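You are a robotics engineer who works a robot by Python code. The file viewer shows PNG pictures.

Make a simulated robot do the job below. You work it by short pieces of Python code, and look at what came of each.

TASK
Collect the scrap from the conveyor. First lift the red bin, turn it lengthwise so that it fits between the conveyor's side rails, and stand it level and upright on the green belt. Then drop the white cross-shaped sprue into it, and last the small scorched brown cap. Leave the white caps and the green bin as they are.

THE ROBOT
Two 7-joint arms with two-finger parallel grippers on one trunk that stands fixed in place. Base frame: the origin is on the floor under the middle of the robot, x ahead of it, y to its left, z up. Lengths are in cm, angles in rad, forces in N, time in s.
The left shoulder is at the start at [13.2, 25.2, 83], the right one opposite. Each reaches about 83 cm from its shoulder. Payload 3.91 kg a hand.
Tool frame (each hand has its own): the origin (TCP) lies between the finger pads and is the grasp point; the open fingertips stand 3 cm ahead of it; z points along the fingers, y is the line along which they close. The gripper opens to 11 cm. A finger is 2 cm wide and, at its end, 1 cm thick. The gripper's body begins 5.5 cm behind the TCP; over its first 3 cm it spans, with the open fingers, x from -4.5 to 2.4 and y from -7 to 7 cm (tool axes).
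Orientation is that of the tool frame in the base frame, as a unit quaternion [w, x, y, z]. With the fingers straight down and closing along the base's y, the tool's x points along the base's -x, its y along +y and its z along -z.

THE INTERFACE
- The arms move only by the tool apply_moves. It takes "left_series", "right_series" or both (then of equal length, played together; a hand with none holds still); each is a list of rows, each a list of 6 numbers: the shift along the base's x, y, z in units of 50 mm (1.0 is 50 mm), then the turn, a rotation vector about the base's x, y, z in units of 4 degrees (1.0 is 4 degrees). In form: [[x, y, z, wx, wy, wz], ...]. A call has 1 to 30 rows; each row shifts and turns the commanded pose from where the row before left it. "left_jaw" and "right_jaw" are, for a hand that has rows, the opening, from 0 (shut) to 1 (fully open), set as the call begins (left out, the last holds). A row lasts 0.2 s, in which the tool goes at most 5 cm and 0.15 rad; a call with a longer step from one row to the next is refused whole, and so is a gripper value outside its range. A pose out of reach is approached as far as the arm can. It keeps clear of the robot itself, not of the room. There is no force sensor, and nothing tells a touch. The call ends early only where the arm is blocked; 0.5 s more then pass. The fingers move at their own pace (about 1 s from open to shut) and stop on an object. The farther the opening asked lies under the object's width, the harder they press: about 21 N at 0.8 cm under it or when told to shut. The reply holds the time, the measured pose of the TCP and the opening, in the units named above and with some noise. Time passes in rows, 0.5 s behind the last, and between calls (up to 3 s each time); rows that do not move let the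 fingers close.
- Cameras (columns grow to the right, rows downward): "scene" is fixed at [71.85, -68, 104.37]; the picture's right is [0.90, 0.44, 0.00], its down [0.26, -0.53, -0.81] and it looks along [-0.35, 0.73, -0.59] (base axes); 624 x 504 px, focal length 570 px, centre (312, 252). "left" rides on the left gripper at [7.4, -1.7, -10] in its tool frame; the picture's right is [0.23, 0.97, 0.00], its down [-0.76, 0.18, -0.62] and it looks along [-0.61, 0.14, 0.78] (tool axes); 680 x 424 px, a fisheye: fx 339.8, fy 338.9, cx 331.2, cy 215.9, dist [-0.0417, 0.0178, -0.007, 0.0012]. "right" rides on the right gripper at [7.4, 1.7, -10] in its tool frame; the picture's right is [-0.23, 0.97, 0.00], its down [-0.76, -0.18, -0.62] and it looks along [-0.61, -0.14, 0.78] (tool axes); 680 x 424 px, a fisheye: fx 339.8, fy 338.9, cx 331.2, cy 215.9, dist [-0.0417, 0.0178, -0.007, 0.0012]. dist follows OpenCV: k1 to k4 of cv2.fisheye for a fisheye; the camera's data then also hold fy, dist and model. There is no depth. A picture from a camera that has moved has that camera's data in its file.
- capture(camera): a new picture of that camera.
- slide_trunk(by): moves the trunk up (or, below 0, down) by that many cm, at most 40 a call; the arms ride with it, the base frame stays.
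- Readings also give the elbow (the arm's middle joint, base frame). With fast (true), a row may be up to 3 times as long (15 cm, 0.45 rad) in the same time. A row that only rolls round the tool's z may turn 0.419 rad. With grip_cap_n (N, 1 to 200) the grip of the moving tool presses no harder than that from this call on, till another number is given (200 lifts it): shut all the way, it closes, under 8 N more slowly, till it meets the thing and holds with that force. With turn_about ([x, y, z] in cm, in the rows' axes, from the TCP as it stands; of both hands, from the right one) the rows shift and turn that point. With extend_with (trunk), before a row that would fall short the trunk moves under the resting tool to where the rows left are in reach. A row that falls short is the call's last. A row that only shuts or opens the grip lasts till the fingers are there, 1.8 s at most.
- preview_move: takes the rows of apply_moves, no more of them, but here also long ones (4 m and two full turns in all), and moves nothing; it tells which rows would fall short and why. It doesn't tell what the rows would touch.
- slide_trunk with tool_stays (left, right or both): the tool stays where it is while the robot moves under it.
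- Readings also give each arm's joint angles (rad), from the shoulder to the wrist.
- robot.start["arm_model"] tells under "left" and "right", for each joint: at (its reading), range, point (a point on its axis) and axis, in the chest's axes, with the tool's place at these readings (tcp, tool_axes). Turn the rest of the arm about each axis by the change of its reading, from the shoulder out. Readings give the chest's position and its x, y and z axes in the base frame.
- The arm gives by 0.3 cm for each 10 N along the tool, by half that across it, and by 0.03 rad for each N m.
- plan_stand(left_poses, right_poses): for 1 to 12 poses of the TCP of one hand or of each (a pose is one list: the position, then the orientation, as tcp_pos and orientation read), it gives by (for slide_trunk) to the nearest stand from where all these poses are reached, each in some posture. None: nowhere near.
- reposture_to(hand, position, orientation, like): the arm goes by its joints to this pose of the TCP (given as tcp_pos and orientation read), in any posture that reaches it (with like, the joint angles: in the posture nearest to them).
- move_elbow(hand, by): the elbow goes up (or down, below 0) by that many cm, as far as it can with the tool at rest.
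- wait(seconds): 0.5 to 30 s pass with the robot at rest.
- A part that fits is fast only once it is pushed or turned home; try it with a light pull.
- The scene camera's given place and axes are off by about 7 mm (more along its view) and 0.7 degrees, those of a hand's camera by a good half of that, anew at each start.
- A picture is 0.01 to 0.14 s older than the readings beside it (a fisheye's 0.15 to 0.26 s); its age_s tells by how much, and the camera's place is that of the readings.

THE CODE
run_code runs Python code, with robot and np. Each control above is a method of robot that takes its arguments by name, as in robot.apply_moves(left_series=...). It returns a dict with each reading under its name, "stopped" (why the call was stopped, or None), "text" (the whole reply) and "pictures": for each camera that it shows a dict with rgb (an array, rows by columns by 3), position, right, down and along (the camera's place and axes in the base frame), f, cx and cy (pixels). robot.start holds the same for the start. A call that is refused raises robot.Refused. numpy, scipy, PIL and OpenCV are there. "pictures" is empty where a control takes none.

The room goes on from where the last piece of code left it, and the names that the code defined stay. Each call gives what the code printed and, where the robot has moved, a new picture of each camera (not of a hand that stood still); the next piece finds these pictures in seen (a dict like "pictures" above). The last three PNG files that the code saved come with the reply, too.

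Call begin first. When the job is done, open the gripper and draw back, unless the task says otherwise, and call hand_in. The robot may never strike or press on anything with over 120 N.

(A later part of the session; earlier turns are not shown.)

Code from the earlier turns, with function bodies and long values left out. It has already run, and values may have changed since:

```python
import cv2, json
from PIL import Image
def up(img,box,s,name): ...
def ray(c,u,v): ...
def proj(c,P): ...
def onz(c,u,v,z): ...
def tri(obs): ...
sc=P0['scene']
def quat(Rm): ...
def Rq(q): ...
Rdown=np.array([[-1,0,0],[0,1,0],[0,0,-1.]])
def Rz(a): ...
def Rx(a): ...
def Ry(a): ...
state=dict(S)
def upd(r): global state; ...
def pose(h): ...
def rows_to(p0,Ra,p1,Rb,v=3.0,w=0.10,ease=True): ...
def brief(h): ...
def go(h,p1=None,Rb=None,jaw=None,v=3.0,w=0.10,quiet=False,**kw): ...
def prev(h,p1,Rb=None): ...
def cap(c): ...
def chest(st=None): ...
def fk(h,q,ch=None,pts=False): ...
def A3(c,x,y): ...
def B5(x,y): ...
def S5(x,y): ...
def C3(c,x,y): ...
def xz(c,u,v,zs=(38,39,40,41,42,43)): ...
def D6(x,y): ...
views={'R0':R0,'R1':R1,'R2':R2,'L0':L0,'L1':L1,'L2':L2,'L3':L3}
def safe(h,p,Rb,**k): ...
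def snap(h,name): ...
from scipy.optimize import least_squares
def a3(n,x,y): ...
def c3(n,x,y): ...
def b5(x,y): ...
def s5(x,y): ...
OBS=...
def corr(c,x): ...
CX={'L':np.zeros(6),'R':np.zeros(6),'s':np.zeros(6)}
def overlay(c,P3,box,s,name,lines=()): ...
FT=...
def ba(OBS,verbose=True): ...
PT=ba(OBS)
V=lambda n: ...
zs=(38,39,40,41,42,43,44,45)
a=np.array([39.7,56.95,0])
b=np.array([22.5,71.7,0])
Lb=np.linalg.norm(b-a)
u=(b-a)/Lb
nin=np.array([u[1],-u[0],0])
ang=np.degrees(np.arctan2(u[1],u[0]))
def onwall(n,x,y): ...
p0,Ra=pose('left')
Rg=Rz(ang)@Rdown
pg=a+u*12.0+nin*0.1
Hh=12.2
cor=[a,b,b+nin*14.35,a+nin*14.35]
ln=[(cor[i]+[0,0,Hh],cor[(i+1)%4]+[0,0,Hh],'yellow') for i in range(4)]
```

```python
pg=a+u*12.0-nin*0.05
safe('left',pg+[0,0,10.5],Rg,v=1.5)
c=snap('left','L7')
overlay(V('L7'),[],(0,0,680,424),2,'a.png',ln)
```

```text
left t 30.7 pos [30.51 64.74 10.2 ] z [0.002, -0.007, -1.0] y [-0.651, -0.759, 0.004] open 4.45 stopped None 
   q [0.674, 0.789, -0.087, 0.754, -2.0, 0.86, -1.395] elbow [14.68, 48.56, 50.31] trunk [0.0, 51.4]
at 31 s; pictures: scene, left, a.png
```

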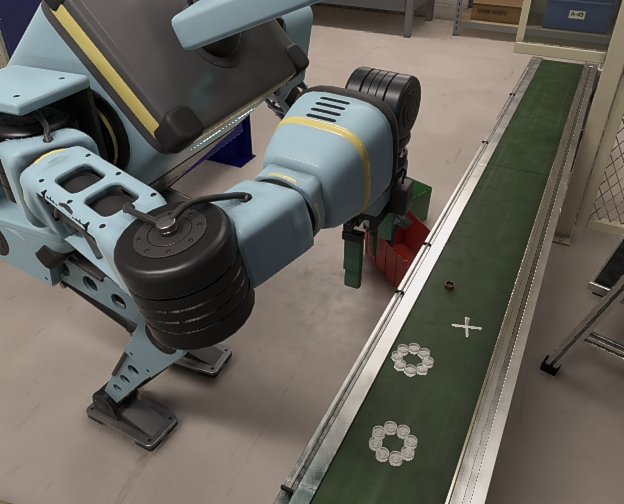

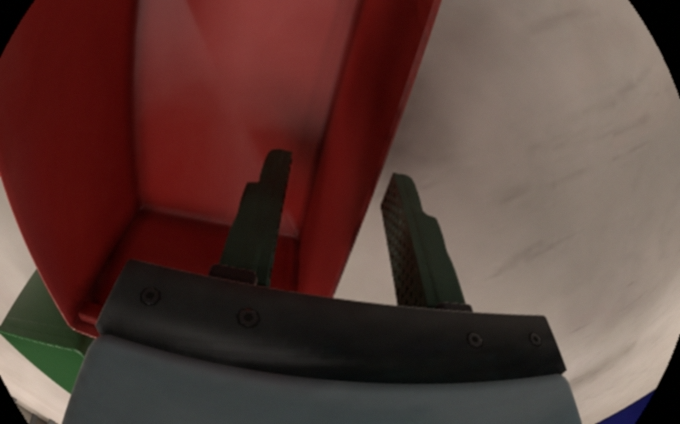

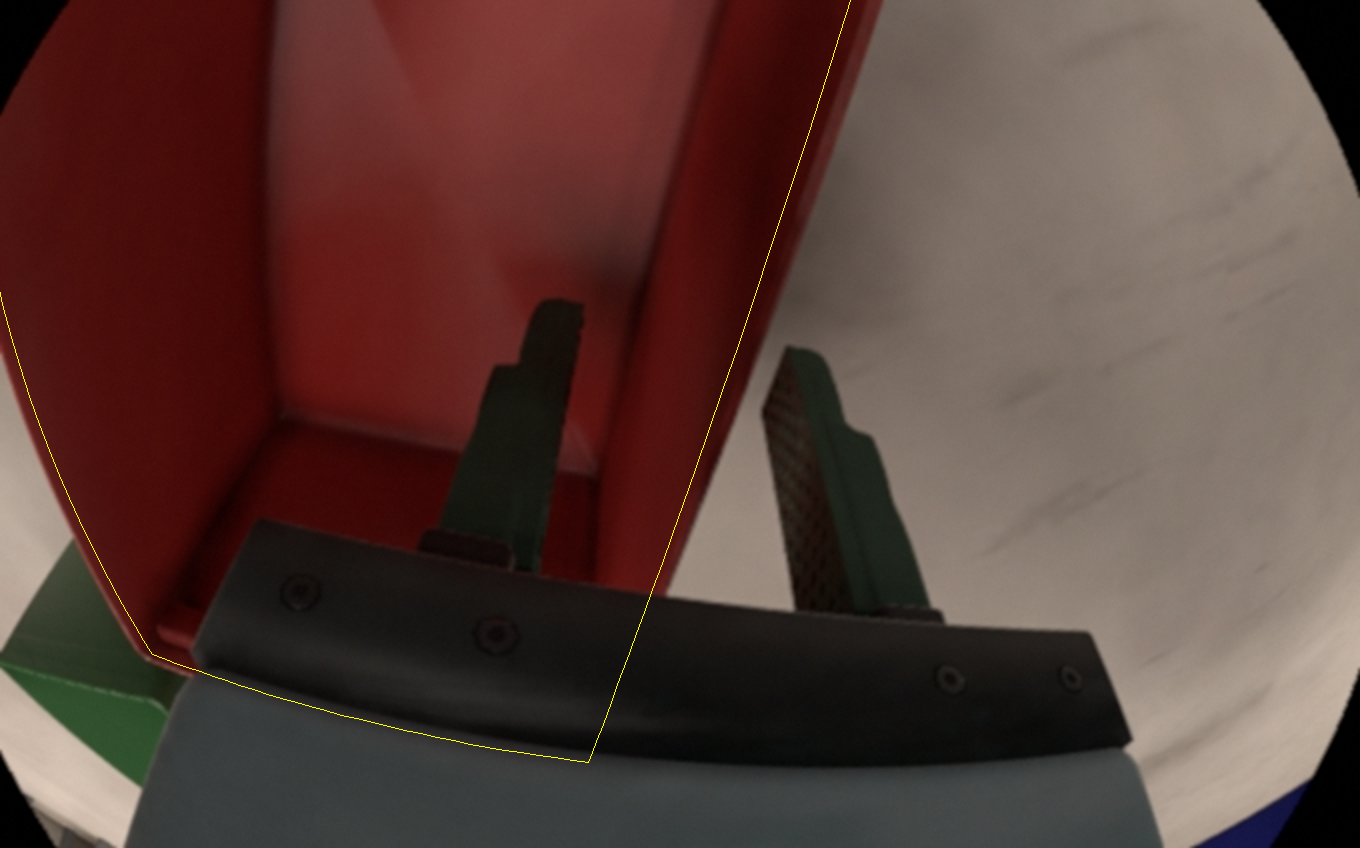

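```python
from scipy.ndimage import map_coordinates
def redness(c):
    im=c['rgb'].astype(float); return (im[...,0]-im[...,1])/(im[...,0]+im[...,1]+10)
def edge_pts(c,Pa,Pb,F,ts,rng=10,lo=0.16,hi=0.27,fld=None):
    out=[]
    for t in ts:
        P=Pa+(Pb-Pa)*t;q=proj(c,P);q2=proj(c,P+(Pb-Pa)*0.01);tn=(q2-q)/np.linalg.norm(q2-q);nn=np.array([tn[1],-tn[0]])
        s=np.arange(-rng,rng,0.25);xy=q[None]+s[:,None]*nn
        if xy.min()<2 or xy[:,0].max()>F.shape[1]-3 or xy[:,1].max()>F.shape[0]-3: continue
        pr=map_coordinates(F,[xy[:,1],xy[:,0]],order=1)
        g=map_coordinates(c['rgb'][...,1].astype(float),[xy[:,1],xy[:,0]],order=1)
        if pr[0]<pr[-1]: pr=pr[::-1];xy=xy[::-1];g=g[::-1]
        if pr[0]<hi or pr[-1]>lo or pr[-1]<0.02 or g[-1]<45: continue
        mid=(g[:12].mean()+g[-8:].mean())/2
        i=np.where(g<mid)[0]
        if len(i)==0: continue
        out.append(xy[i[-1]])
    return out
Z=np.array([0,0,1.])
E=[]
ts=np.linspace(0.05,0.95,25)
for n in ['L1','L2','L3','L4','L5','L6','L7']:
    c=V(n);F=redness(c)
    lines={'far':(cor[2]+Z*Hh,cor[3]+Z*Hh),'back':(cor[1]+Z*Hh,cor[2]+Z*Hh)}
    if n in('L5','L6','L7'): lines['near']=(cor[0]+Z*Hh,cor[1]+Z*Hh)
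    else: lines['foot']=(cor[0],cor[1])
    for k,(Pa,Pb) in lines.items():
        e=edge_pts(c,Pa,Pb,F,ts,rng=20 if n=='L7' else 9)
        E+=[(n,k,q) for q in e]; print(n,k,len(e),end='; ')
def binres(X):
    ax,ay,th,W,H,Lg,ft=X[:7]
    uu=np.array([np.cos(th),np.sin(th),0]);nn=np.array([uu[1],-uu[0],0]);A=np.array([ax,ay,0])
    LN={'near':(A+Z*H,uu),'far':(A+nn*W+Z*H,uu),'back':(A+uu*Lg+Z*H,nn),'foot':(A+nn*ft,uu)}
    cc={n:corr(views[n],CX['L']+X[7:13]) for n in set(e[0] for e in E)}
    r=[]
    for n,k,q in E:
        o,d=ray(cc[n],*q);P,t=LN[k];m=np.cross(P-o,t);m/=np.linalg.norm(m);r.append(m@d*340)
    return np.r_[r,(A-a)@u*10,X[7:10]/0.05,np.degrees(X[10:13])/0.05]
s=least_squares(binres,np.r_[a[:2],np.radians(ang),14.35,12.2,22.7,0,np.zeros(6)],loss='soft_l1')
print();print(s.x[:2],np.degrees(s.x[2]),s.x[3:7],s.x[7:10],np.degrees(s.x[10:]))
r=s.fun
for n in ['L1','L2','L3','L4','L5','L6','L7']:
    print(n,{k:round(float(np.median([r[i] for i,e in enumerate(E) if e[0]==n and e[1]==k])),1) for k in set(e[1] for e in E if e[0]==n)})
BF=s.x
```

```text
L1 far 25; L1 back 16; L1 foot 2; L2 far 25; L2 back 24; L2 foot 22; L3 far 25; L3 back 20; L3 foot 25; L4 far 19; L4 back 13; L4 foot 2; L5 far 16; L5 back 17; L5 near 25; L6 far 15; L6 back 4; L6 near 21; L7 far 5; L7 back 0; L7 near 12; 
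[39.68 56.92] 139.25181681947768 [14.63 12.49 22.65 -0.37] [-0.31 -0.01  0.  ] [-0.32  0.5  -0.03]
L1 {'far': 0.0, 'back': -0.1, 'foot': 0.4}
L2 {'far': -0.4, 'back': -0.0, 'foot': -0.6}
L3 {'far': 0.5, 'back': 0.5, 'foot': 0.3}
L4 {'far': -0.4, 'back': -1.5, 'foot': -2.5}
L5 {'near': 0.6, 'far': 0.5, 'back': 0.4}
L6 {'near': -0.2, 'far': -0.1, 'back': -0.2}
L7 {'near': -0.3, 'far': -0.4}
at 31 s; pictures: none, as the robot has not moved
```

```python
def jaw(h,j,n=4,**k):
    r=upd(robot.apply_moves(**{h+'_series':[[0]*6]*n,h+'_jaw':j},**k)); brief(h); return r
go('left',pg+nin*0.1+[0,0,10.3],Rg,v=1)
jaw('left',0.12)
jaw('left',0.0)
c=snap('left','L8'); G0=pose('left')
p,Rm=pose('left')
go('left',p+[0,0,3],Rm,v=0.8)
c2=snap('left','L9')
Image.fromarray(np.hstack([c['rgb'],c2['rgb']])).save('a.png')
```

```text
left t 31.7 pos [30.7  64.81 10.39] z [0.004, 0.005, -1.0] y [-0.651, -0.759, -0.006] open 4.45 stopped None 
   q [0.66, 0.794, -0.089, 0.78, -2.012, 0.852, -1.367] elbow [14.52, 48.5, 50.32] trunk [0.0, 51.4]
left t 33.1 pos [30.7  64.81 10.39] z [0.004, 0.005, -1.0] y [-0.651, -0.759, -0.006] open 1.38 stopped None 
   q [0.66, 0.794, -0.089, 0.78, -2.012, 0.852, -1.367] elbow [14.52, 48.5, 50.32] trunk [0.0, 51.4]
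left t 34.3 pos [30.73 64.84 10.41] z [0.014, 0.014, -1.0] y [-0.653, -0.757, -0.02] open 0.26 stopped None 
   q [0.648, 0.794, -0.086, 0.794, -2.018, 0.838, -1.358] elbow [14.4, 48.96, 50.56] trunk [0.0, 51.4]
left t 36.2 pos [30.52 64.82 13.55] z [0.001, 0.002, -1.0] y [-0.651, -0.759, -0.002] open 0.26 stopped None 
   q [0.539, 0.848, -0.021, 0.963, -2.025, 0.915, -1.264] elbow [12.02, 50.08, 52.3] trunk [0.0, 51.4]
at 37 s; pictures: scene, left, a.png
```

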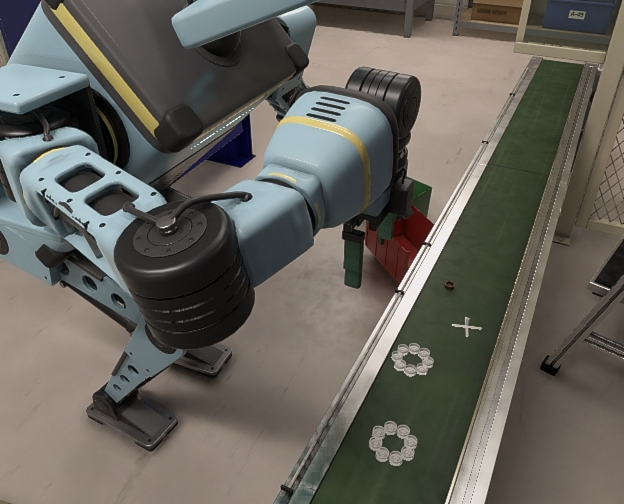

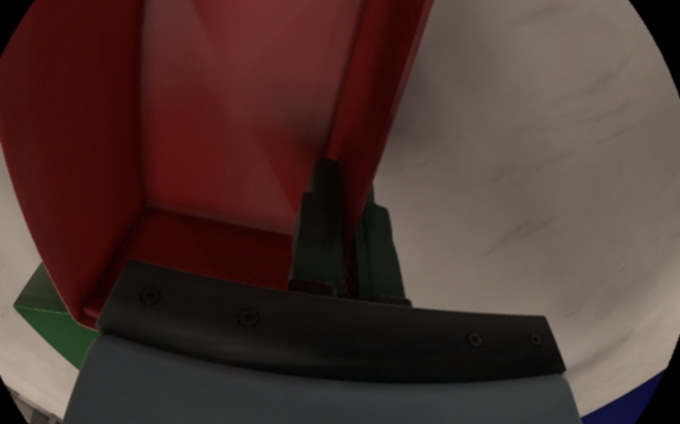

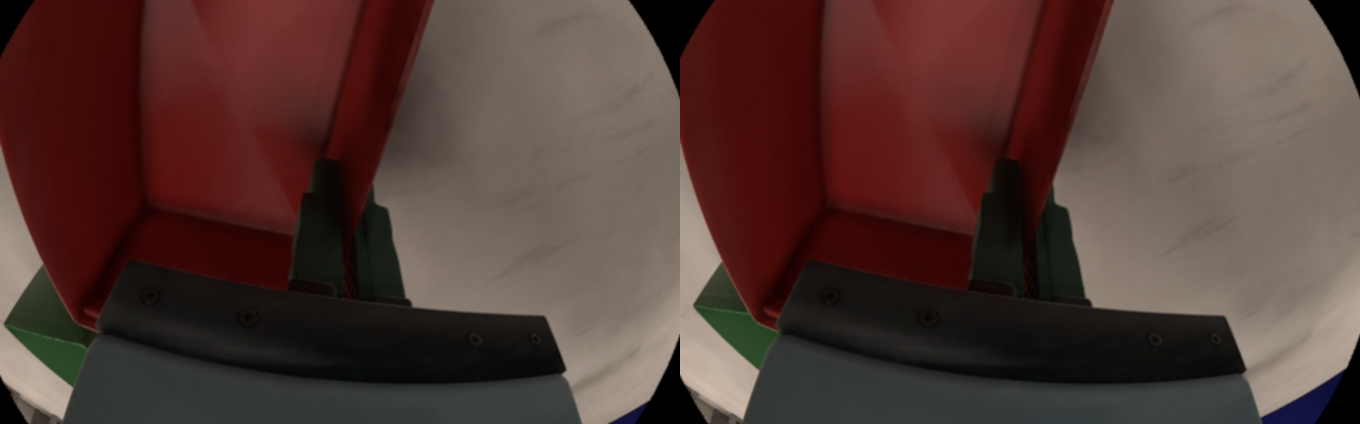

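```python
ok=safe('left',(28.5,62,27),Rg,v=1.8)
Rp=Rz(90)@Rdown
if ok: ok=safe('left',(29,55,40),Rp,v=1.8,w=0.06)
c=snap('left','L10')
```

```text
left t 39.0 pos [28.65 62.03 26.93] z [0.007, 0.006, -1.0] y [-0.649, -0.76, -0.009] open 0.01 stopped None 
   q [-0.115, 1.012, 0.44, 1.63, -1.981, 1.037, -0.911] elbow [3.66, 54.15, 62.11] trunk [0.0, 51.4]
left t 42.5 pos [28.97 54.97 39.97] z [-0.008, 0.003, -1.0] y [-1.0, 0.006, 0.008] open 0.01 stopped None 
   q [-0.508, 0.977, 0.944, 2.14, -1.929, 1.293, -1.508] elbow [-0.19, 54.02, 68.77] trunk [0.0, 51.4]
at 43 s; pictures: scene, left
```

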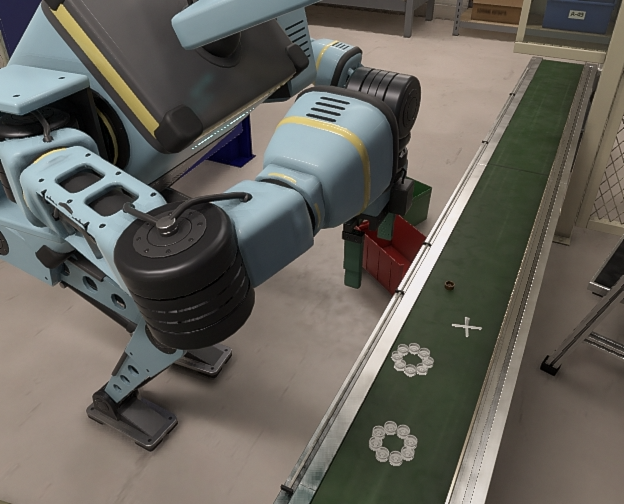

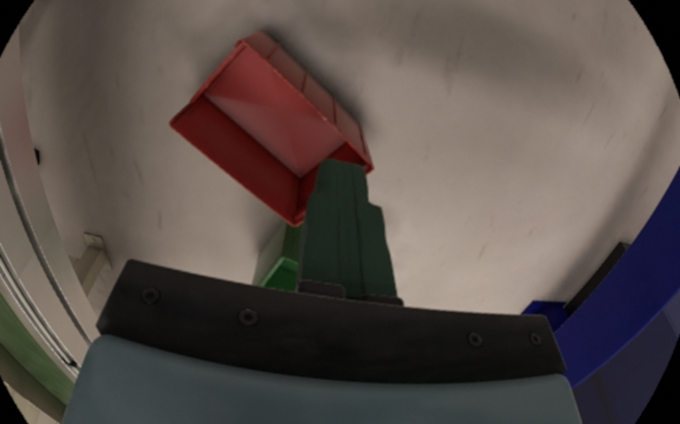

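```python
c=V('L10')
overlay(c,[],(120,0,560,300),3,'a.png',ln+[(cor[0],cor[1],'cyan')])
sc2=cap('scene'); 
im=np.hstack([sc['rgb'][150:310,330:460],sc2['rgb'][150:310,330:460]])
Image.fromarray(im).resize((260*5,160*5),Image.BICUBIC).save('b.png')
im=np.hstack([views['L8']['rgb'][100:330,230:450],views['L9']['rgb'][100:330,230:450]])
im=np.clip((im/255.)**0.55*255,0,255).astype(np.uint8)
Image.fromarray(im).resize((440*3,230*3),Image.BICUBIC).save('c.png')
```

```text
at 43 s; pictures: a.png, b.png, c.png
```

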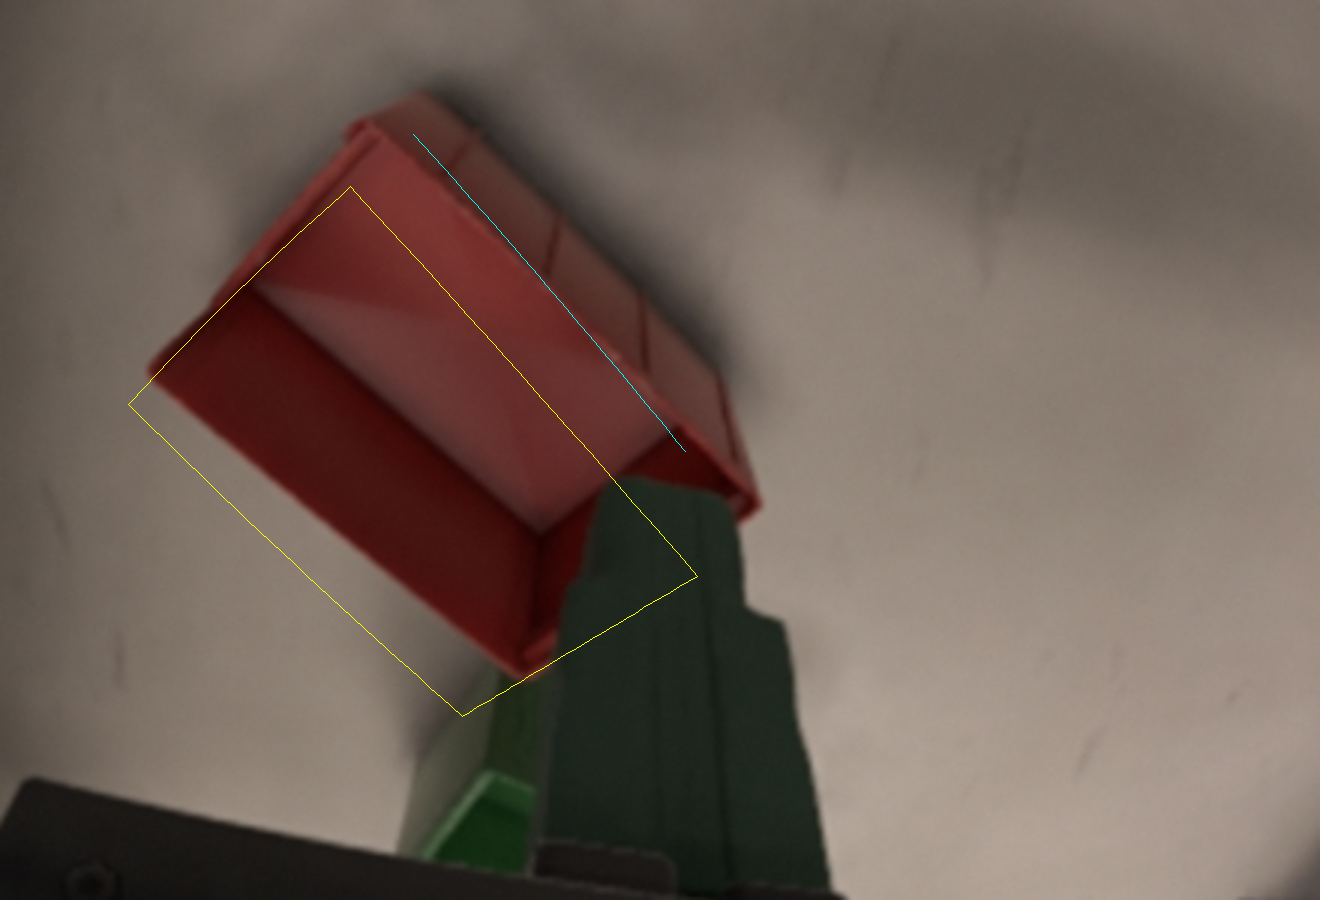

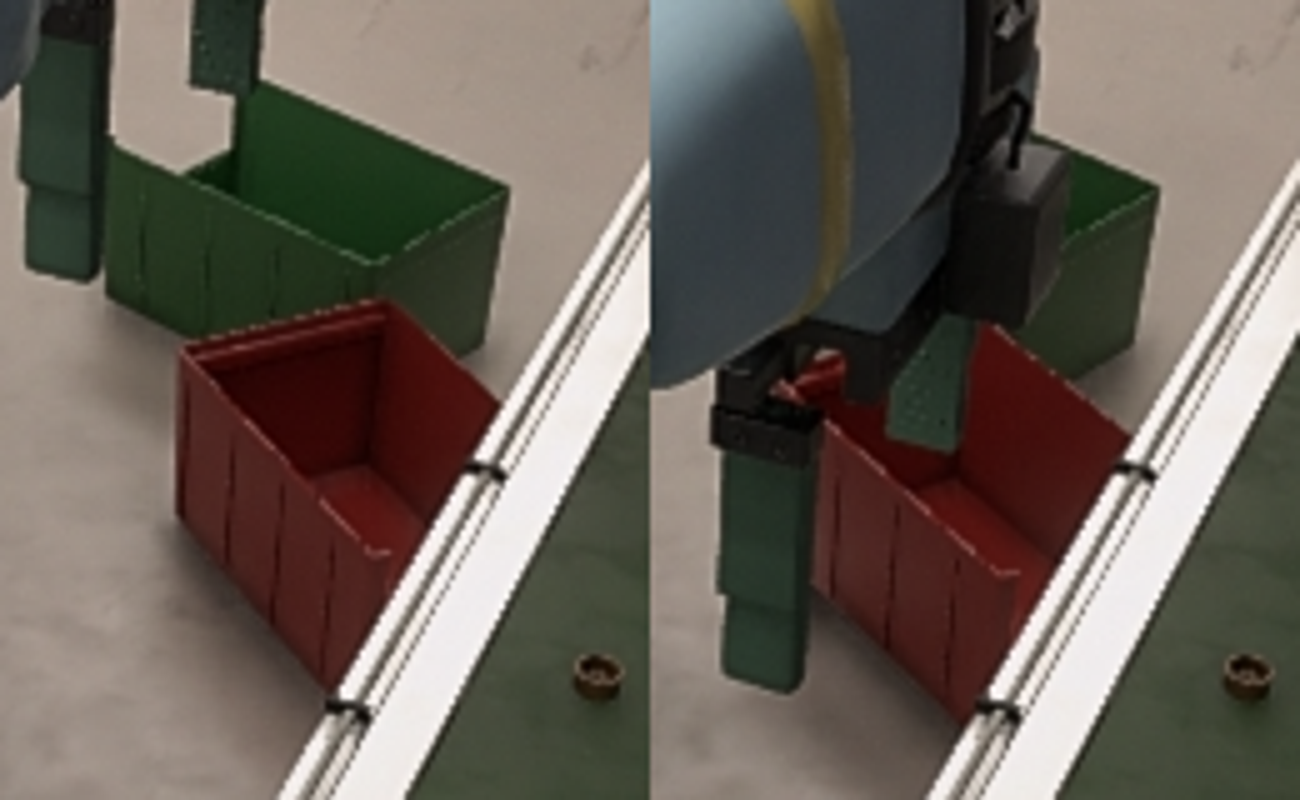

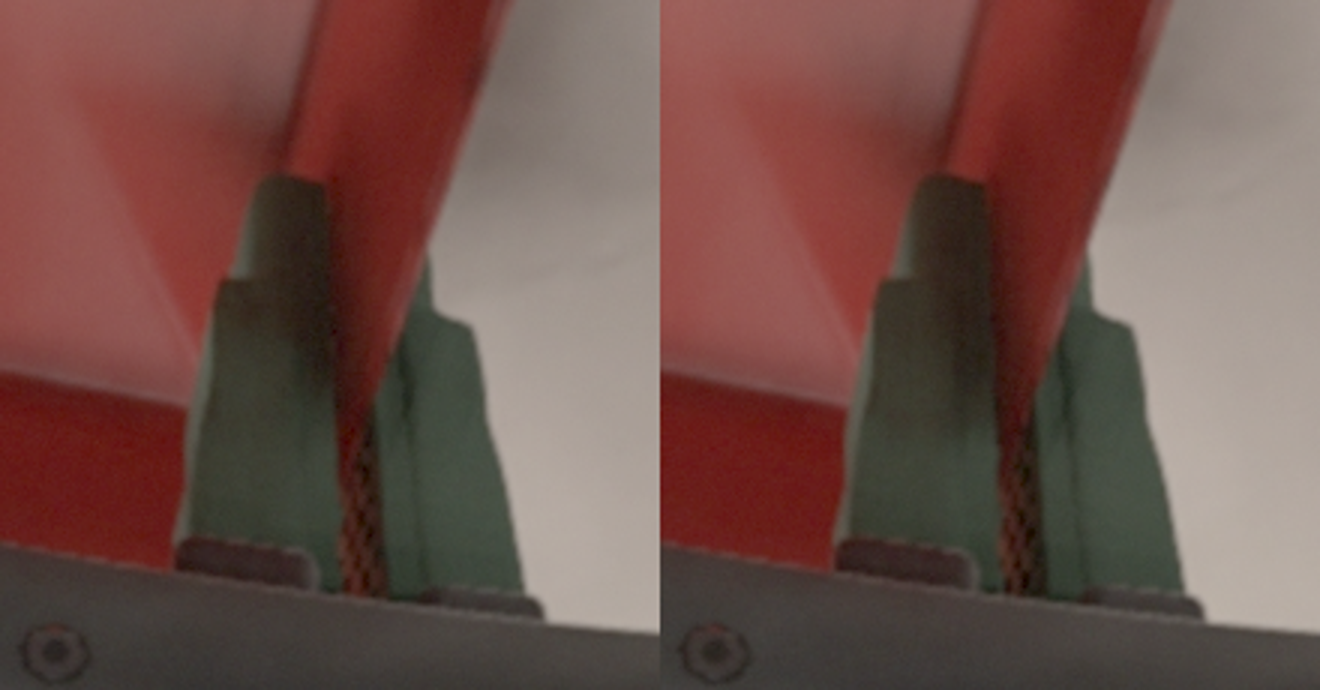

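```python
def gam(img,g=0.6): return np.clip((img/255.)**g*255,0,255).astype(np.uint8)
im=np.hstack([gam(views['L10']['rgb'][0:424,0:200]),gam(views['L3']['rgb'][0:424,0:200]),gam(views['L1']['rgb'][0:424,0:240])])
Image.fromarray(im).resize((640*2,424*2),Image.BICUBIC).save('a.png')
for n in ['L10','L3','L1']: print(n,V(n)['position'])
up(gam(views['R1']['rgb']),(300,0,680,160),4,'b.png')
```

```text
L10 [31.09 47.03 49.87]
L3 [18.09 52.91 44.95]
L1 [33.89 46.85 61.83]
at 43 s; pictures: a.png, b.png
```

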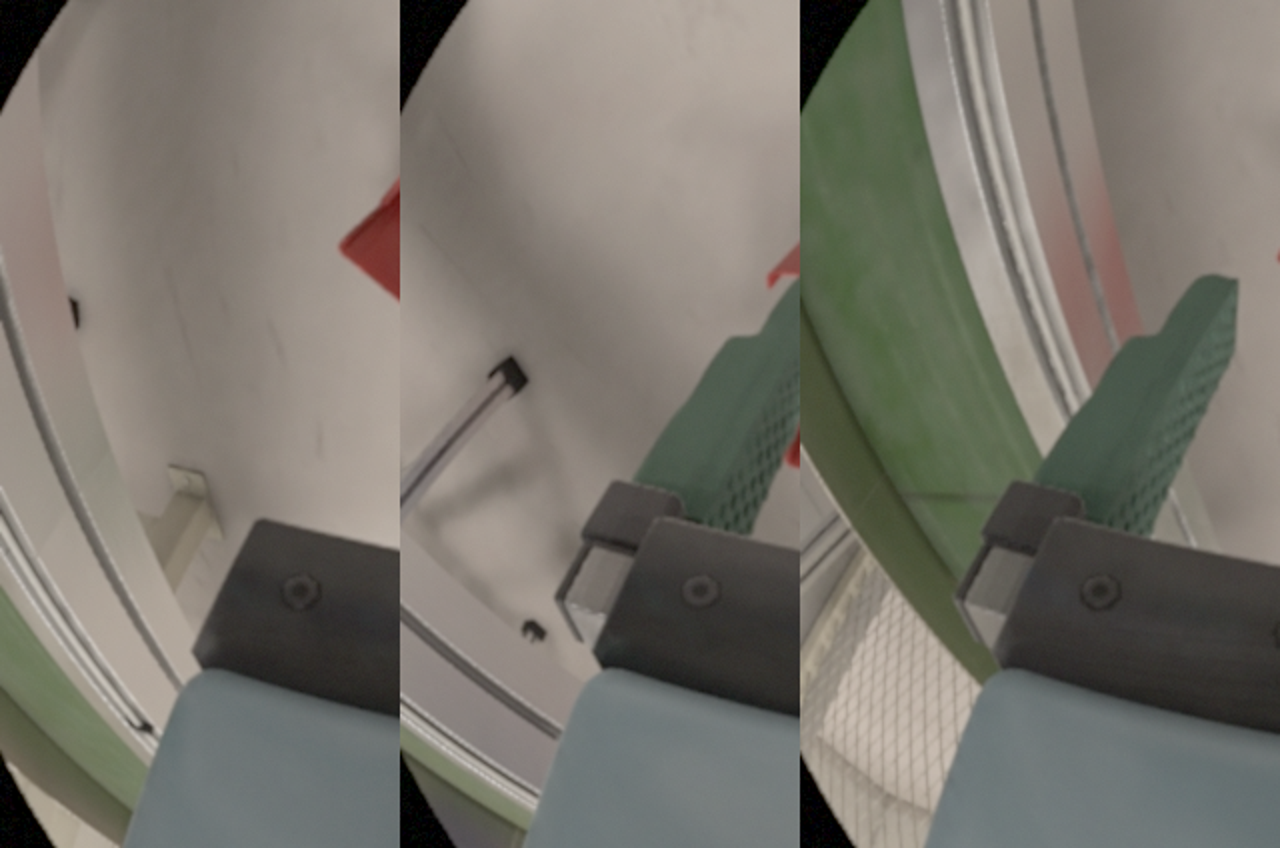

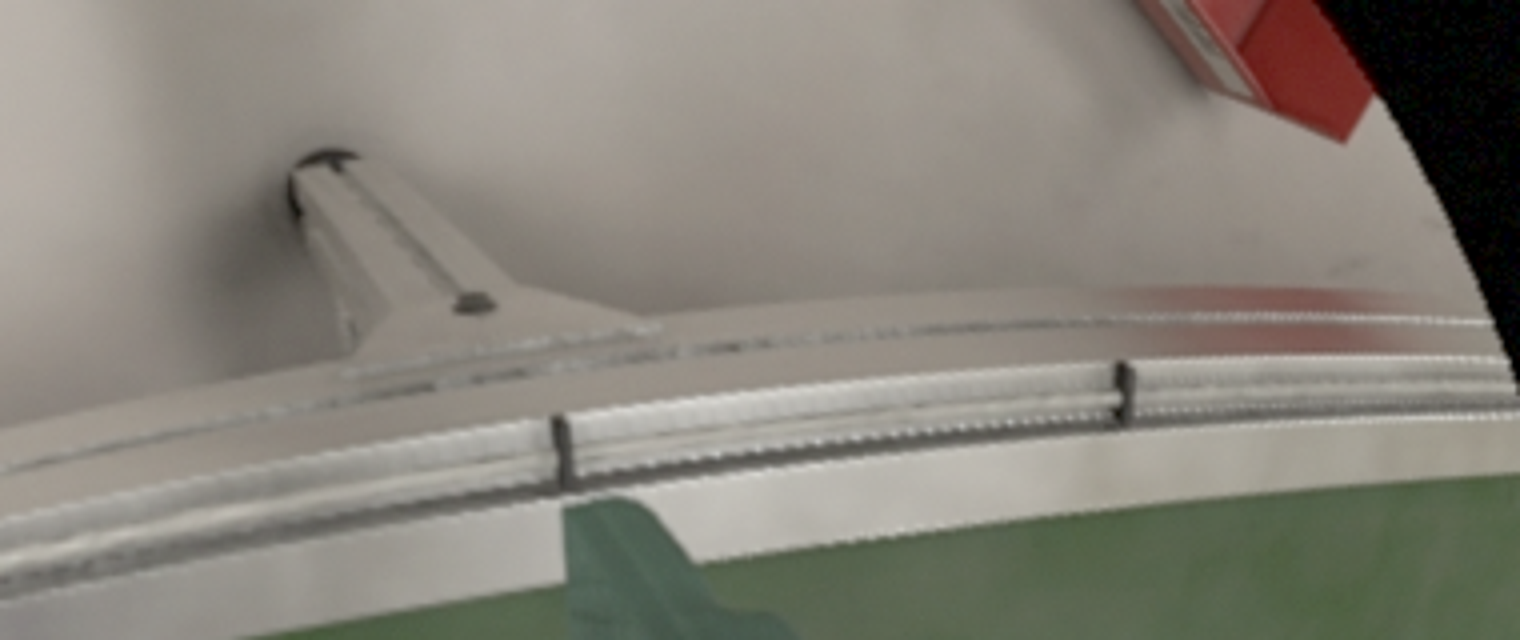

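```python
def trixz(obs):
    A=np.zeros((2,2));bb=np.zeros(2);Rr=[]
    for n,uu,vv in obs:
        o,d=ray(V(n),uu,vv);o=o[[0,2]];d=d[[0,2]];d/=np.linalg.norm(d);M=np.eye(2)-np.outer(d,d);A+=M;bb+=M@o;Rr.append((o,M))
    P=np.linalg.solve(A,bb);return P,np.array([np.linalg.norm(M@(P-o)) for o,M in Rr])
print('lower edge',trixz([('L10',28,125),('L1',152,100),('L3',45,305),('R1',300+900/4,292/4)]))
print('slot',trixz([('L10',25,215),('L1',135,100),('L3',30,331),('R1',300+900/4,332/4)]))
for k,(x,y) in {'front near':(372,118),'back near':(763,505),'front far':(147,371),'back far':(524,682)}.items():
    _,uu,vv=c3('L10',x,y);print(k,onz(V('L10'),uu,vv,12.4))
# slip check L8 -> L9
g8=cv2.cvtColor(views['L8']['rgb'],cv2.COLOR_RGB2GRAY).astype(np.float32);g9=cv2.cvtColor(views['L9']['rgb'],cv2.COLOR_RGB2GRAY).astype(np.float32)
for box in [(110,170,200,245),(250,200,295,250)]:
    x0,y0,x1,y1=box
    W=np.eye(2,3,dtype=np.float32)
    cc,W=cv2.findTransformECC(g8[y0:y1,x0:x1],g9[y0:y1,x0:x1],W,cv2.MOTION_TRANSLATION);print(cc,W[:,2])
for n in ['L8','L9']:
    F=redness(views[n]);print(n,[int(np.where(F[v]>0.2)[0].max()) for v in (5,50,100,150)])
```

```text
lower edge (array([50.97, 33.43]), array([0.  , 0.23, 0.06, 0.18]))
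slot (array([50.97, 36.48]), array([0.14, 0.14, 0.06, 0.05]))
front near [39.19 54.08 12.4 ]
back near [20.71 67.34 12.4 ]
front far [47.96 65.98 12.4 ]
back far [29.1  79.46 12.4 ]
0.9960713480089207 [-0.02 -0.03]
0.9991923586646392 [ 0.02 -0.02]
L8 [431, 417, 401, 384]
L9 [634, 417, 400, 383]
at 43 s; pictures: none, as the robot has not moved
```

```python
a2=np.array([39.2,54.08,0]);th2=np.radians(144.3)
def frame(A,th):
    uu=np.array([np.cos(th),np.sin(th),0]);return uu,np.array([uu[1],-uu[0],0])
u2,n2=frame(a2,th2)
Rg2=Rz(144.3)@Rdown
safe('left',a2+u2*9+[0,0,28],Rg2,jaw=0.45)
snap('left','L11')
safe('left',a2+u2*12+n2*0.1+[0,0,18],Rg2,v=2)
snap('left','L12')
CXL2=CX['L']+BF[7:13]
def fitbin(ns,A,th,W=14.63,H=12.49,Lg=22.65):
    uu,nn=frame(A,th);E=[]
    cc={n:corr(views[n],CXL2) for n in ns}
    for n in ns:
        c=cc[n];F=redness(c)
        for k,(Pa,Pb) in {'far':(A+nn*W,A+nn*W+uu*Lg),'back':(A+uu*Lg,A+uu*Lg+nn*W),'near':(A,A+uu*Lg)}.items():
            e=edge_pts(c,Pa+Z*H,Pb+Z*H,F,ts,rng=18);E+=[(n,k,q) for q in e];print(n,k,len(e),end='; ')
    def res(X):
        A=np.array([X[0],X[1],0]);uu,nn=frame(A,X[2])
        LN={'near':(A+Z*H,uu),'far':(A+nn*W+Z*H,uu),'back':(A+uu*Lg+Z*H,nn)};r=[]
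        for n,k,q in E:
            o,d=ray(cc[n],*q);P,t=LN[k];m=np.cross(P-o,t);m/=np.linalg.norm(m);r.append(m@d*340)
        return np.array(r)
    s=least_squares(res,[A[0],A[1],th],loss='soft_l1');print('\n',s.x[:2],np.degrees(s.x[2]),np.median(abs(s.fun)))
    return np.array([s.x[0],s.x[1],0]),s.x[2]
a2,th2=fitbin(['L11','L12'],a2,th2);u2,n2=frame(a2,th2)
cor2=[a2,a2+u2*22.65,a2+u2*22.65+n2*14.63,a2+n2*14.63]
ln2=[(cor2[i]+Z*12.49,cor2[(i+1)%4]+Z*12.49,'yellow') for i in range(4)]
overlay(corr(views['L12'],CXL2),[],(0,0,680,424),2,'a.png',ln2)
```

```text
left t 45.7 pos [31.8  59.34 28.23] z [0.001, 0.004, -1.0] y [-0.581, -0.814, -0.004] open 4.98 stopped None 
   q [-0.086, 1.089, 0.384, 1.714, -1.995, 1.061, -0.67] elbow [5.89, 55.13, 63.22] trunk [0.0, 51.4]
left t 47.9 pos [29.67 61.11 17.69] z [0.003, -0.005, -1.0] y [-0.586, -0.81, 0.003] open 4.98 stopped None 
   q [0.244, 0.976, 0.021, 1.349, -2.012, 0.892, -0.88] elbow [7.59, 52.69, 56.98] trunk [0.0, 51.4]
L11 far 17; L11 back 13; L11 near 24; L12 far 14; L12 back 0; L12 near 21; 
 [39.06 54.53] 144.83368261879468 0.5227252290202965
at 48 s; pictures: scene, left, a.png
```

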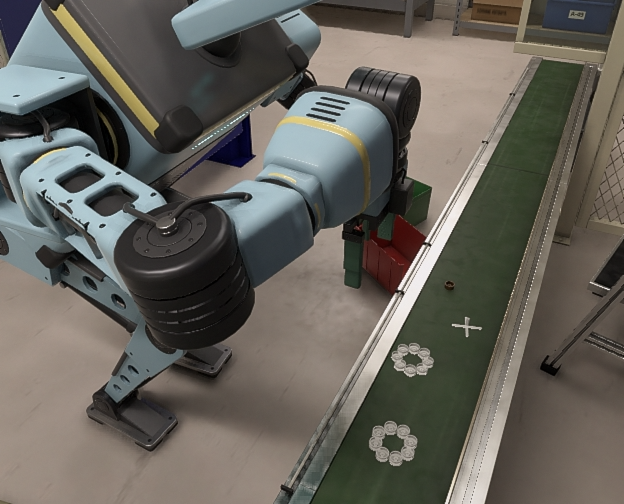

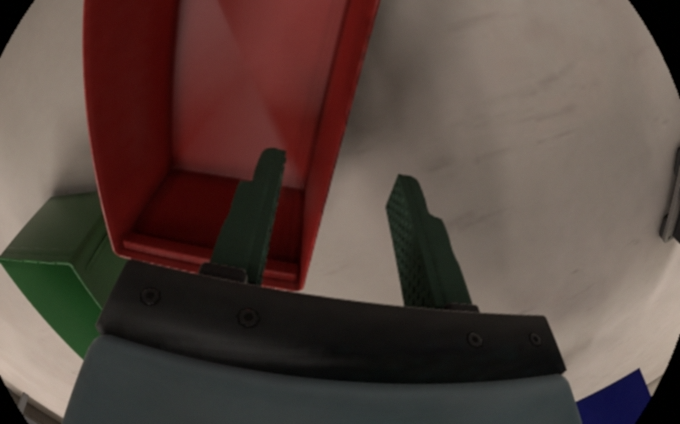

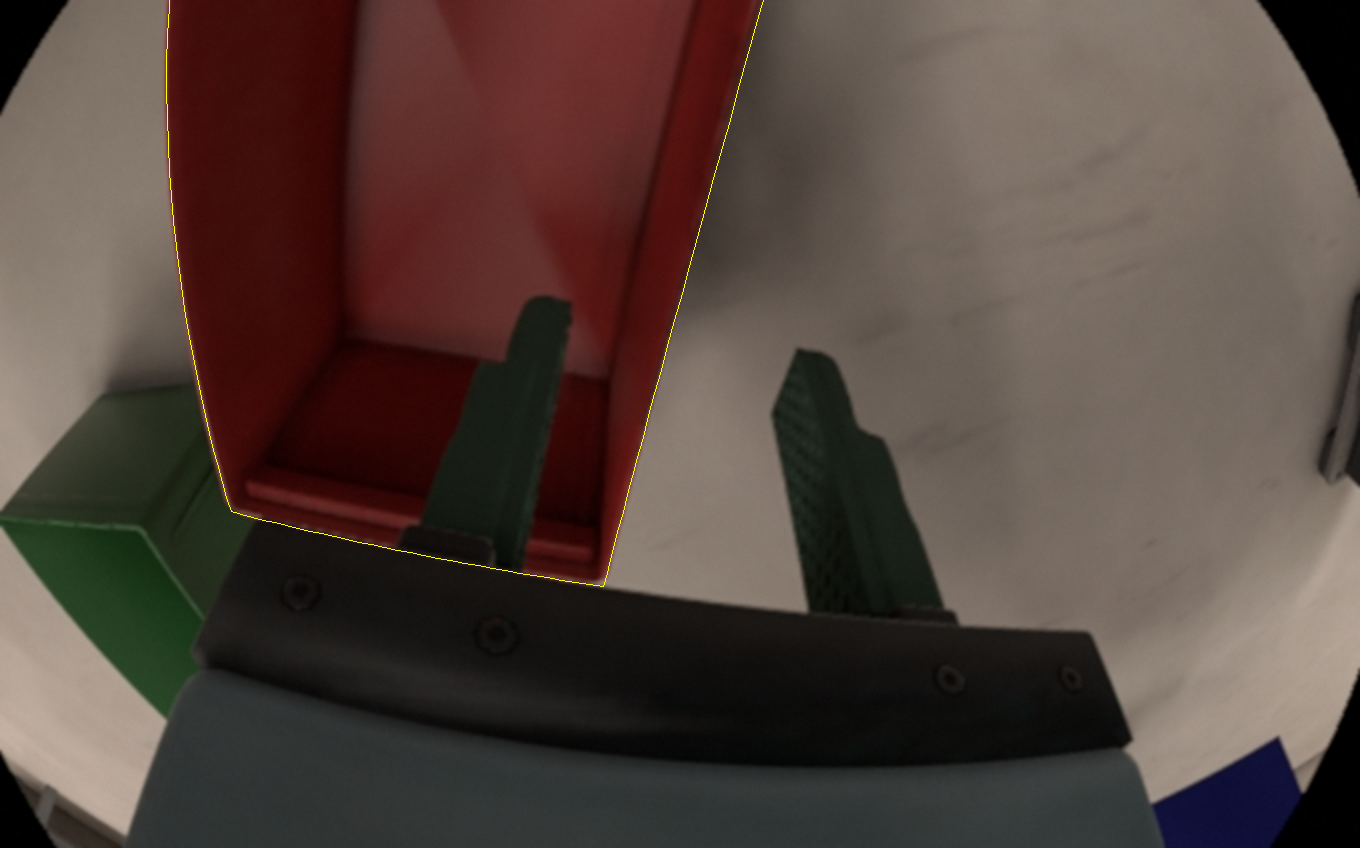

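```python
Rg2=Rz(np.degrees(th2))@Rdown
pg2=a2+u2*12.0+n2*0.15
safe('left',pg2+Z*13,Rg2,v=1.5)
safe('left',pg2+Z*9.0,Rg2,v=1.0)
snap('left','L13')
jaw('left',0.12)
jaw('left',0.0,n=5)
snap('left','L14')
def rel(h,d,n,jw=None,rot=(0,0,0),show=True,**k):
    wts=np.ones(n) if n<3 else np.r_[0.5,np.ones(n-2),0.5]
    wts=wts/wts.sum()
    rows=[list(map(float,np.r_[np.array(d,float)/5*w,np.array(rot,float)/4*w])) for w in wts]
    A={h+'_series':rows}
    if jw is not None: A[h+'_jaw']=jw
    r=upd(robot.apply_moves(**A,**k))
    if r['stopped']: print('STOPPED',r['text'])
    if show: brief(h)
    return r
rel('left',(0,0,1.5),4,jw=0.0)
snap('left','L15')
def slip(n0,n1):
    g8=cv2.cvtColor(views[n0]['rgb'],cv2.COLOR_RGB2GRAY).astype(np.float32);g9=cv2.cvtColor(views[n1]['rgb'],cv2.COLOR_RGB2GRAY).astype(np.float32)
    o=[]
    for x0,y0,x1,y1 in [(110,170,200,250),(240,210,290,262)]:
        try:
            cc,W=cv2.findTransformECC(g8[y0:y1,x0:x1],g9[y0:y1,x0:x1],np.eye(2,3,dtype=np.float32),cv2.MOTION_TRANSLATION);o.append((round(cc,3),W[:,2].round(2).tolist()))
        except Exception as e:o.append('fail')
    print('slip',o,'open',state['left_opening'])
slip('L14','L15')
Image.fromarray(np.hstack([views['L13']['rgb'],views['L15']['rgb']])).save('a.png')
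```

```text
left t 49.8 pos [29.21 61.51 13.02] z [-0.003, -0.001, -1.0] y [-0.578, -0.816, 0.003] open 4.98 stopped None 
   q [0.415, 0.883, -0.086, 1.131, -2.028, 0.845, -0.997] elbow [9.64, 51.01, 53.56] trunk [0.0, 51.4]
left t 51.5 pos [29.34 61.67  8.95] z [-0.003, -0.001, -1.0] y [-0.578, -0.816, 0.003] open 4.98 stopped None 
   q [0.585, 0.791, -0.155, 0.887, -2.019, 0.798, -1.15] elbow [12.48, 48.48, 50.62] trunk [0.0, 51.4]
left t 53.1 pos [29.36 61.66  8.95] z [-0.003, -0.001, -1.0] y [-0.578, -0.816, 0.003] open 1.36 stopped None 
   q [0.585, 0.791, -0.155, 0.887, -2.021, 0.798, -1.148] elbow [12.48, 48.48, 50.62] trunk [0.0, 51.4]
left t 54.5 pos [29.44 61.63  9.05] z [0.01, 0.018, -1.0] y [-0.577, -0.816, -0.02] open 0.28 stopped None 
   q [0.572, 0.792, -0.154, 0.904, -2.035, 0.778, -1.129] elbow [12.26, 48.61, 50.57] trunk [0.0, 51.4]
left t 56.5 pos [29.46 61.72 10.53] z [-0.0, 0.006, -1.0] y [-0.578, -0.816, -0.005] open 0.28 stopped None 
   q [0.52, 0.827, -0.131, 0.988, -2.032, 0.815, -1.082] elbow [11.27, 49.39, 51.29] trunk [0.0, 51.4]
slip [(0.99, [-0.3499999940395355, -0.2199999988079071]), (0.999, [-0.019999999552965164, 0.009999999776482582])] open 0.28
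at 57 s; pictures: scene, left, a.png
```

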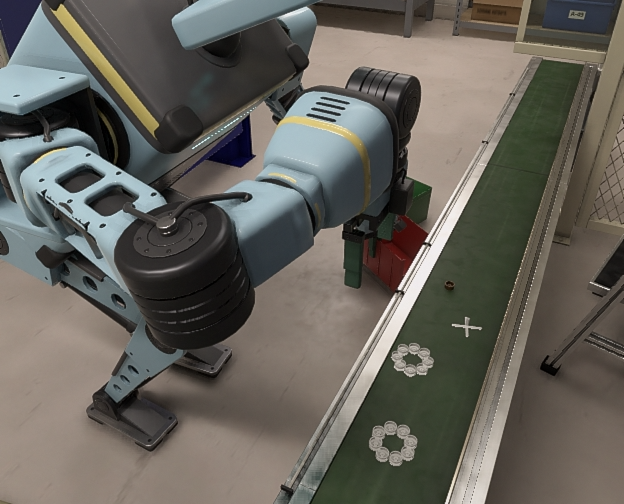

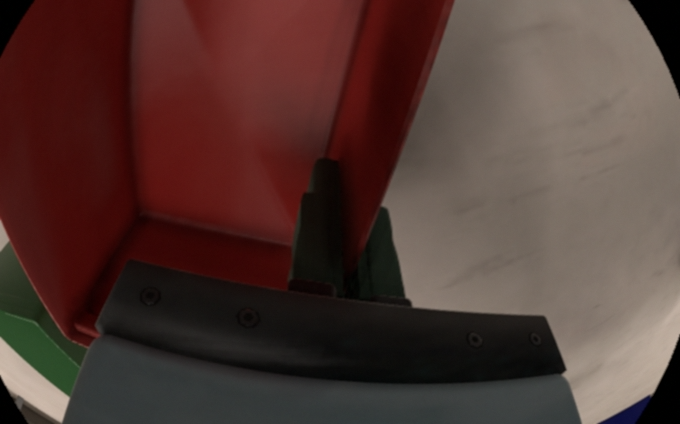

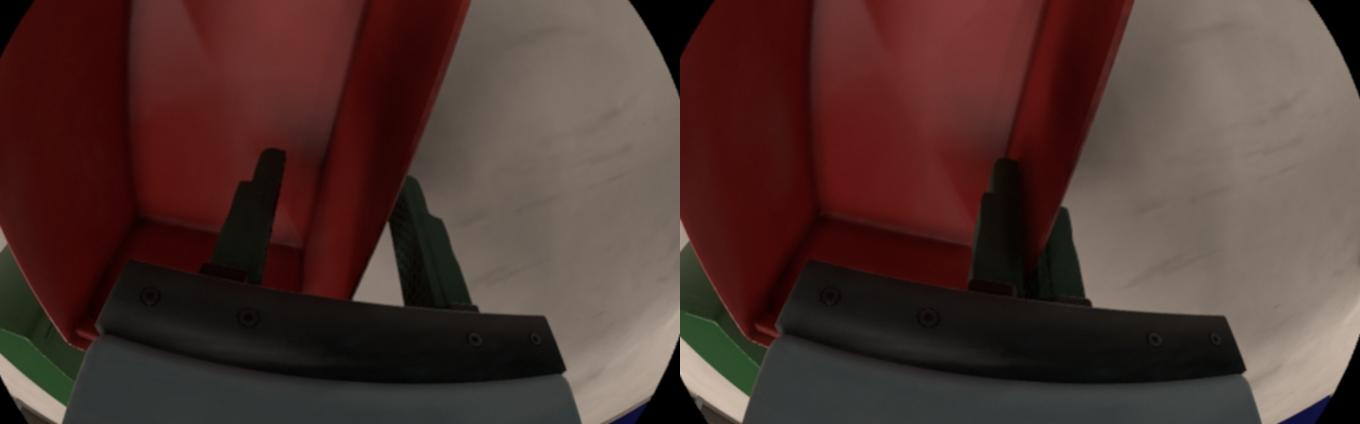

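```python
upd(robot.wait(seconds=5)); snap('left','T1'); slip('L15','T1')
for i in range(2):
    rel('left',(0,0,3),2,jw=0.0,show=False); snap('left','T2'); slip('L15','T2')
    rel('left',(0,0,-3),2,jw=0.0,show=False); snap('left','T2'); slip('L15','T2')
rel('left',(-1.5,-2,0),2,jw=0.0,show=False); snap('left','T2'); slip('L15','T2')
rel('left',(0,0,2),2,show=False); snap('left','T2'); slip('L15','T2')
rel('left',(0,0,-2),2,show=True); snap('left','T2'); slip('L15','T2')
```

```text
slip [(0.999, [0.029999999329447746, 0.0]), (0.999, [-0.20999999344348907, -0.05000000074505806])] open 0.28
slip [(0.985, [-0.5099999904632568, 0.10000000149011612]), (0.996, [-0.2800000011920929, 0.18000000715255737])] open 0.28
slip [(0.999, [0.10999999940395355, -0.05999999865889549]), (0.999, [-0.23000000417232513, -0.07000000029802322])] open 0.28
slip [(0.986, [-0.47999998927116394, 0.05000000074505806]), (0.995, [-0.36000001430511475, 0.14000000059604645])] open 0.28
slip [(0.999, [0.029999999329447746, -0.07000000029802322]), (0.999, [0.0, -0.009999999776482582])] open 0.28
slip [(0.983, [0.4399999976158142, 0.10000000149011612]), (0.998, [0.12999999523162842, -0.0])] open 0.28
slip [(0.997, [0.07000000029802322, 0.05999999865889549]), (0.998, [-0.2199999988079071, 0.03999999910593033])] open 0.28
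left t 71.6 pos [27.89 59.72 10.45] z [-0.001, 0.004, -1.0] y [-0.578, -0.816, -0.003] open 0.28 stopped None 
   q [0.442, 0.817, -0.115, 1.082, -2.08, 0.796, -1.002] elbow [9.51, 49.37, 51.75] trunk [0.0, 51.4]
slip [(0.99, [0.3199999928474426, 0.019999999552965164]), (0.994, [-0.20999999344348907, -0.05000000074505806])] open 0.28
at 72 s; pictures: scene, left
```

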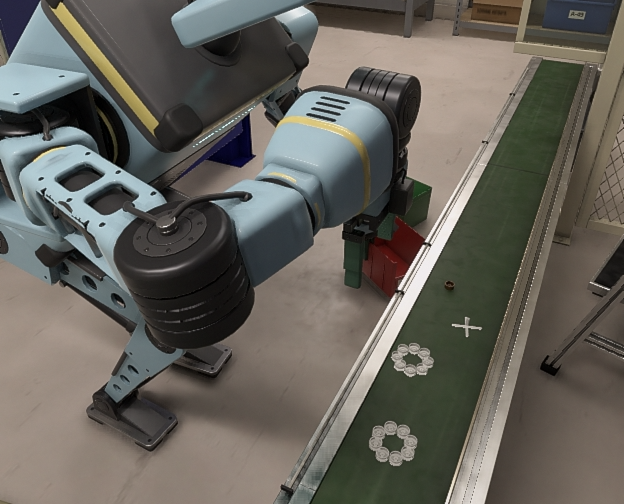

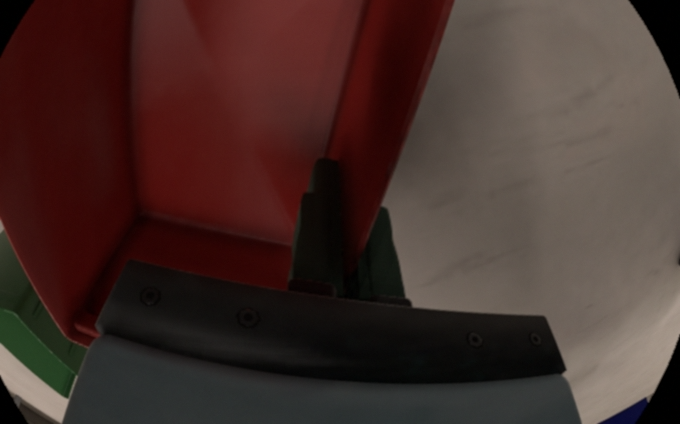

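```python
r=robot.preview_move(left_series=[[0,0,0.8,0,0,0]]*4);print(r['text'])
rel('left',(0,0,1),2,show=False); snap('left','T2'); slip('L15','T2')
upd(robot.wait(seconds=2)); snap('left','T2'); slip('L15','T2')
if state['left_opening']>0.2:
    for i in range(4):
        rel('left',(0,-0.3,3.5),6,jw=0.0,show=False); snap('left','T2'); slip('L15','T2')
        if state['left_opening']<0.2: break
brief('left')
```

```text
every row is in reach
slip [(0.996, [0.18000000715255737, 0.07000000029802322]), (0.999, [-0.05000000074505806, -0.0])] open 0.28
slip [(0.996, [0.15000000596046448, 0.03999999910593033]), (0.998, [0.09000000357627869, 0.05000000074505806])] open 0.28
slip [(0.991, [-0.17000000178813934, -0.009999999776482582]), (0.995, [-0.7200000286102295, 0.009999999776482582])] open 0.28
slip [(0.98, [-0.46000000834465027, 0.11999999731779099]), (0.994, [-0.7400000095367432, 0.09000000357627869])] open 0.28
slip [(0.985, [-0.5600000023841858, 0.23000000417232513]), (0.994, [-0.8899999856948853, 0.10999999940395355])] open 0.28
slip [(0.985, [-0.7400000095367432, 0.23999999463558197]), (0.993, [-1.059999942779541, 0.05999999865889549])] open 0.28
left t 83.8 pos [27.87 58.56 25.63] z [0.001, 0.004, -1.0] y [-0.578, -0.816, -0.004] open 0.28 stopped None 
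   q [-0.183, 1.058, 0.354, 1.723, -2.028, 0.941, -0.656] elbow [3.47, 54.68, 63.54] trunk [0.0, 51.4]
at 84 s; pictures: scene, left
```

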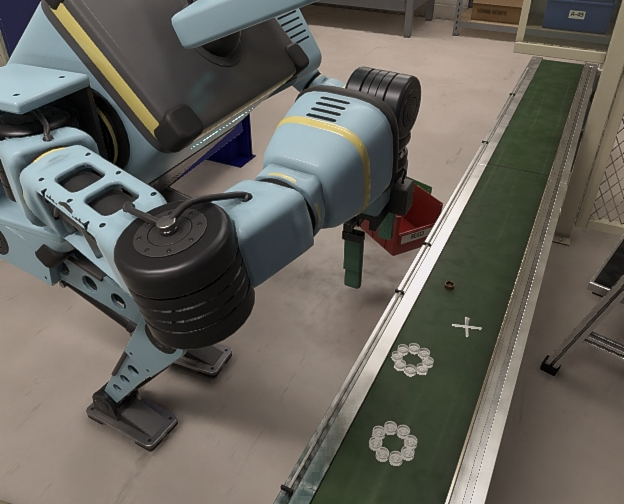

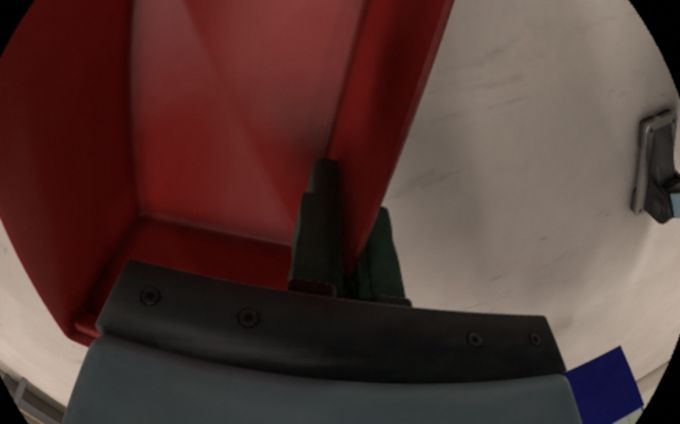

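```python
def rim(n):
    F=redness(views[n]);o=[]
    for v in (10,60,110,160):
        row=F[v,330:500];i=np.where(row<0.17)[0];o.append(int(i[0])+330 if len(i) else -1)
    return o
def chk():
    snap('left','T2');print(rim('T2'),state['left_opening'],state['left_tcp_pos'],state['left_joint angles']);return state['left_opening']>0.2
print(rim('L15'))
yaw=np.degrees(th2)
rows=[[0.1,-0.3,0.7,0,0,(90-yaw)/16]]*4+[[0.2,-0.2,0.9,0,0,0]]*4+[[1.1,-0.15,0,0,0,0]]*4
print(robot.preview_move(left_series=rows)['text'])
for i in range(3):
    rel('left',(0.5,-1.2,4),10,jw=0.0,rot=(0,0,(90-yaw)/3),show=False)
    if not chk():break
brief('left')
```

```text
[452, 435, 417, 398]
every row is in reach
[451, 434, 417, 398] 0.28 [28.39, 57.37, 29.5] [-0.358, 1.093, 0.531, 1.861, -2.005, 0.983, -0.89]
[451, 435, 417, 398] 0.28 [28.98, 56.13, 33.6] [-0.485, 1.077, 0.71, 1.986, -1.986, 1.054, -1.161]
[451, 435, 416, 398] 0.28 [29.59, 54.98, 37.41] [-0.565, 1.061, 0.871, 2.087, -1.946, 1.15, -1.452]
left t 92.8 pos [29.59 54.98 37.41] z [0.003, 0.006, -1.0] y [-1.0, 0.001, -0.003] open 0.28 stopped None 
   q [-0.565, 1.061, 0.871, 2.087, -1.946, 1.15, -1.452] elbow [1.8, 55.28, 69.77] trunk [0.0, 51.4]
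at 93 s; pictures: scene, left
```

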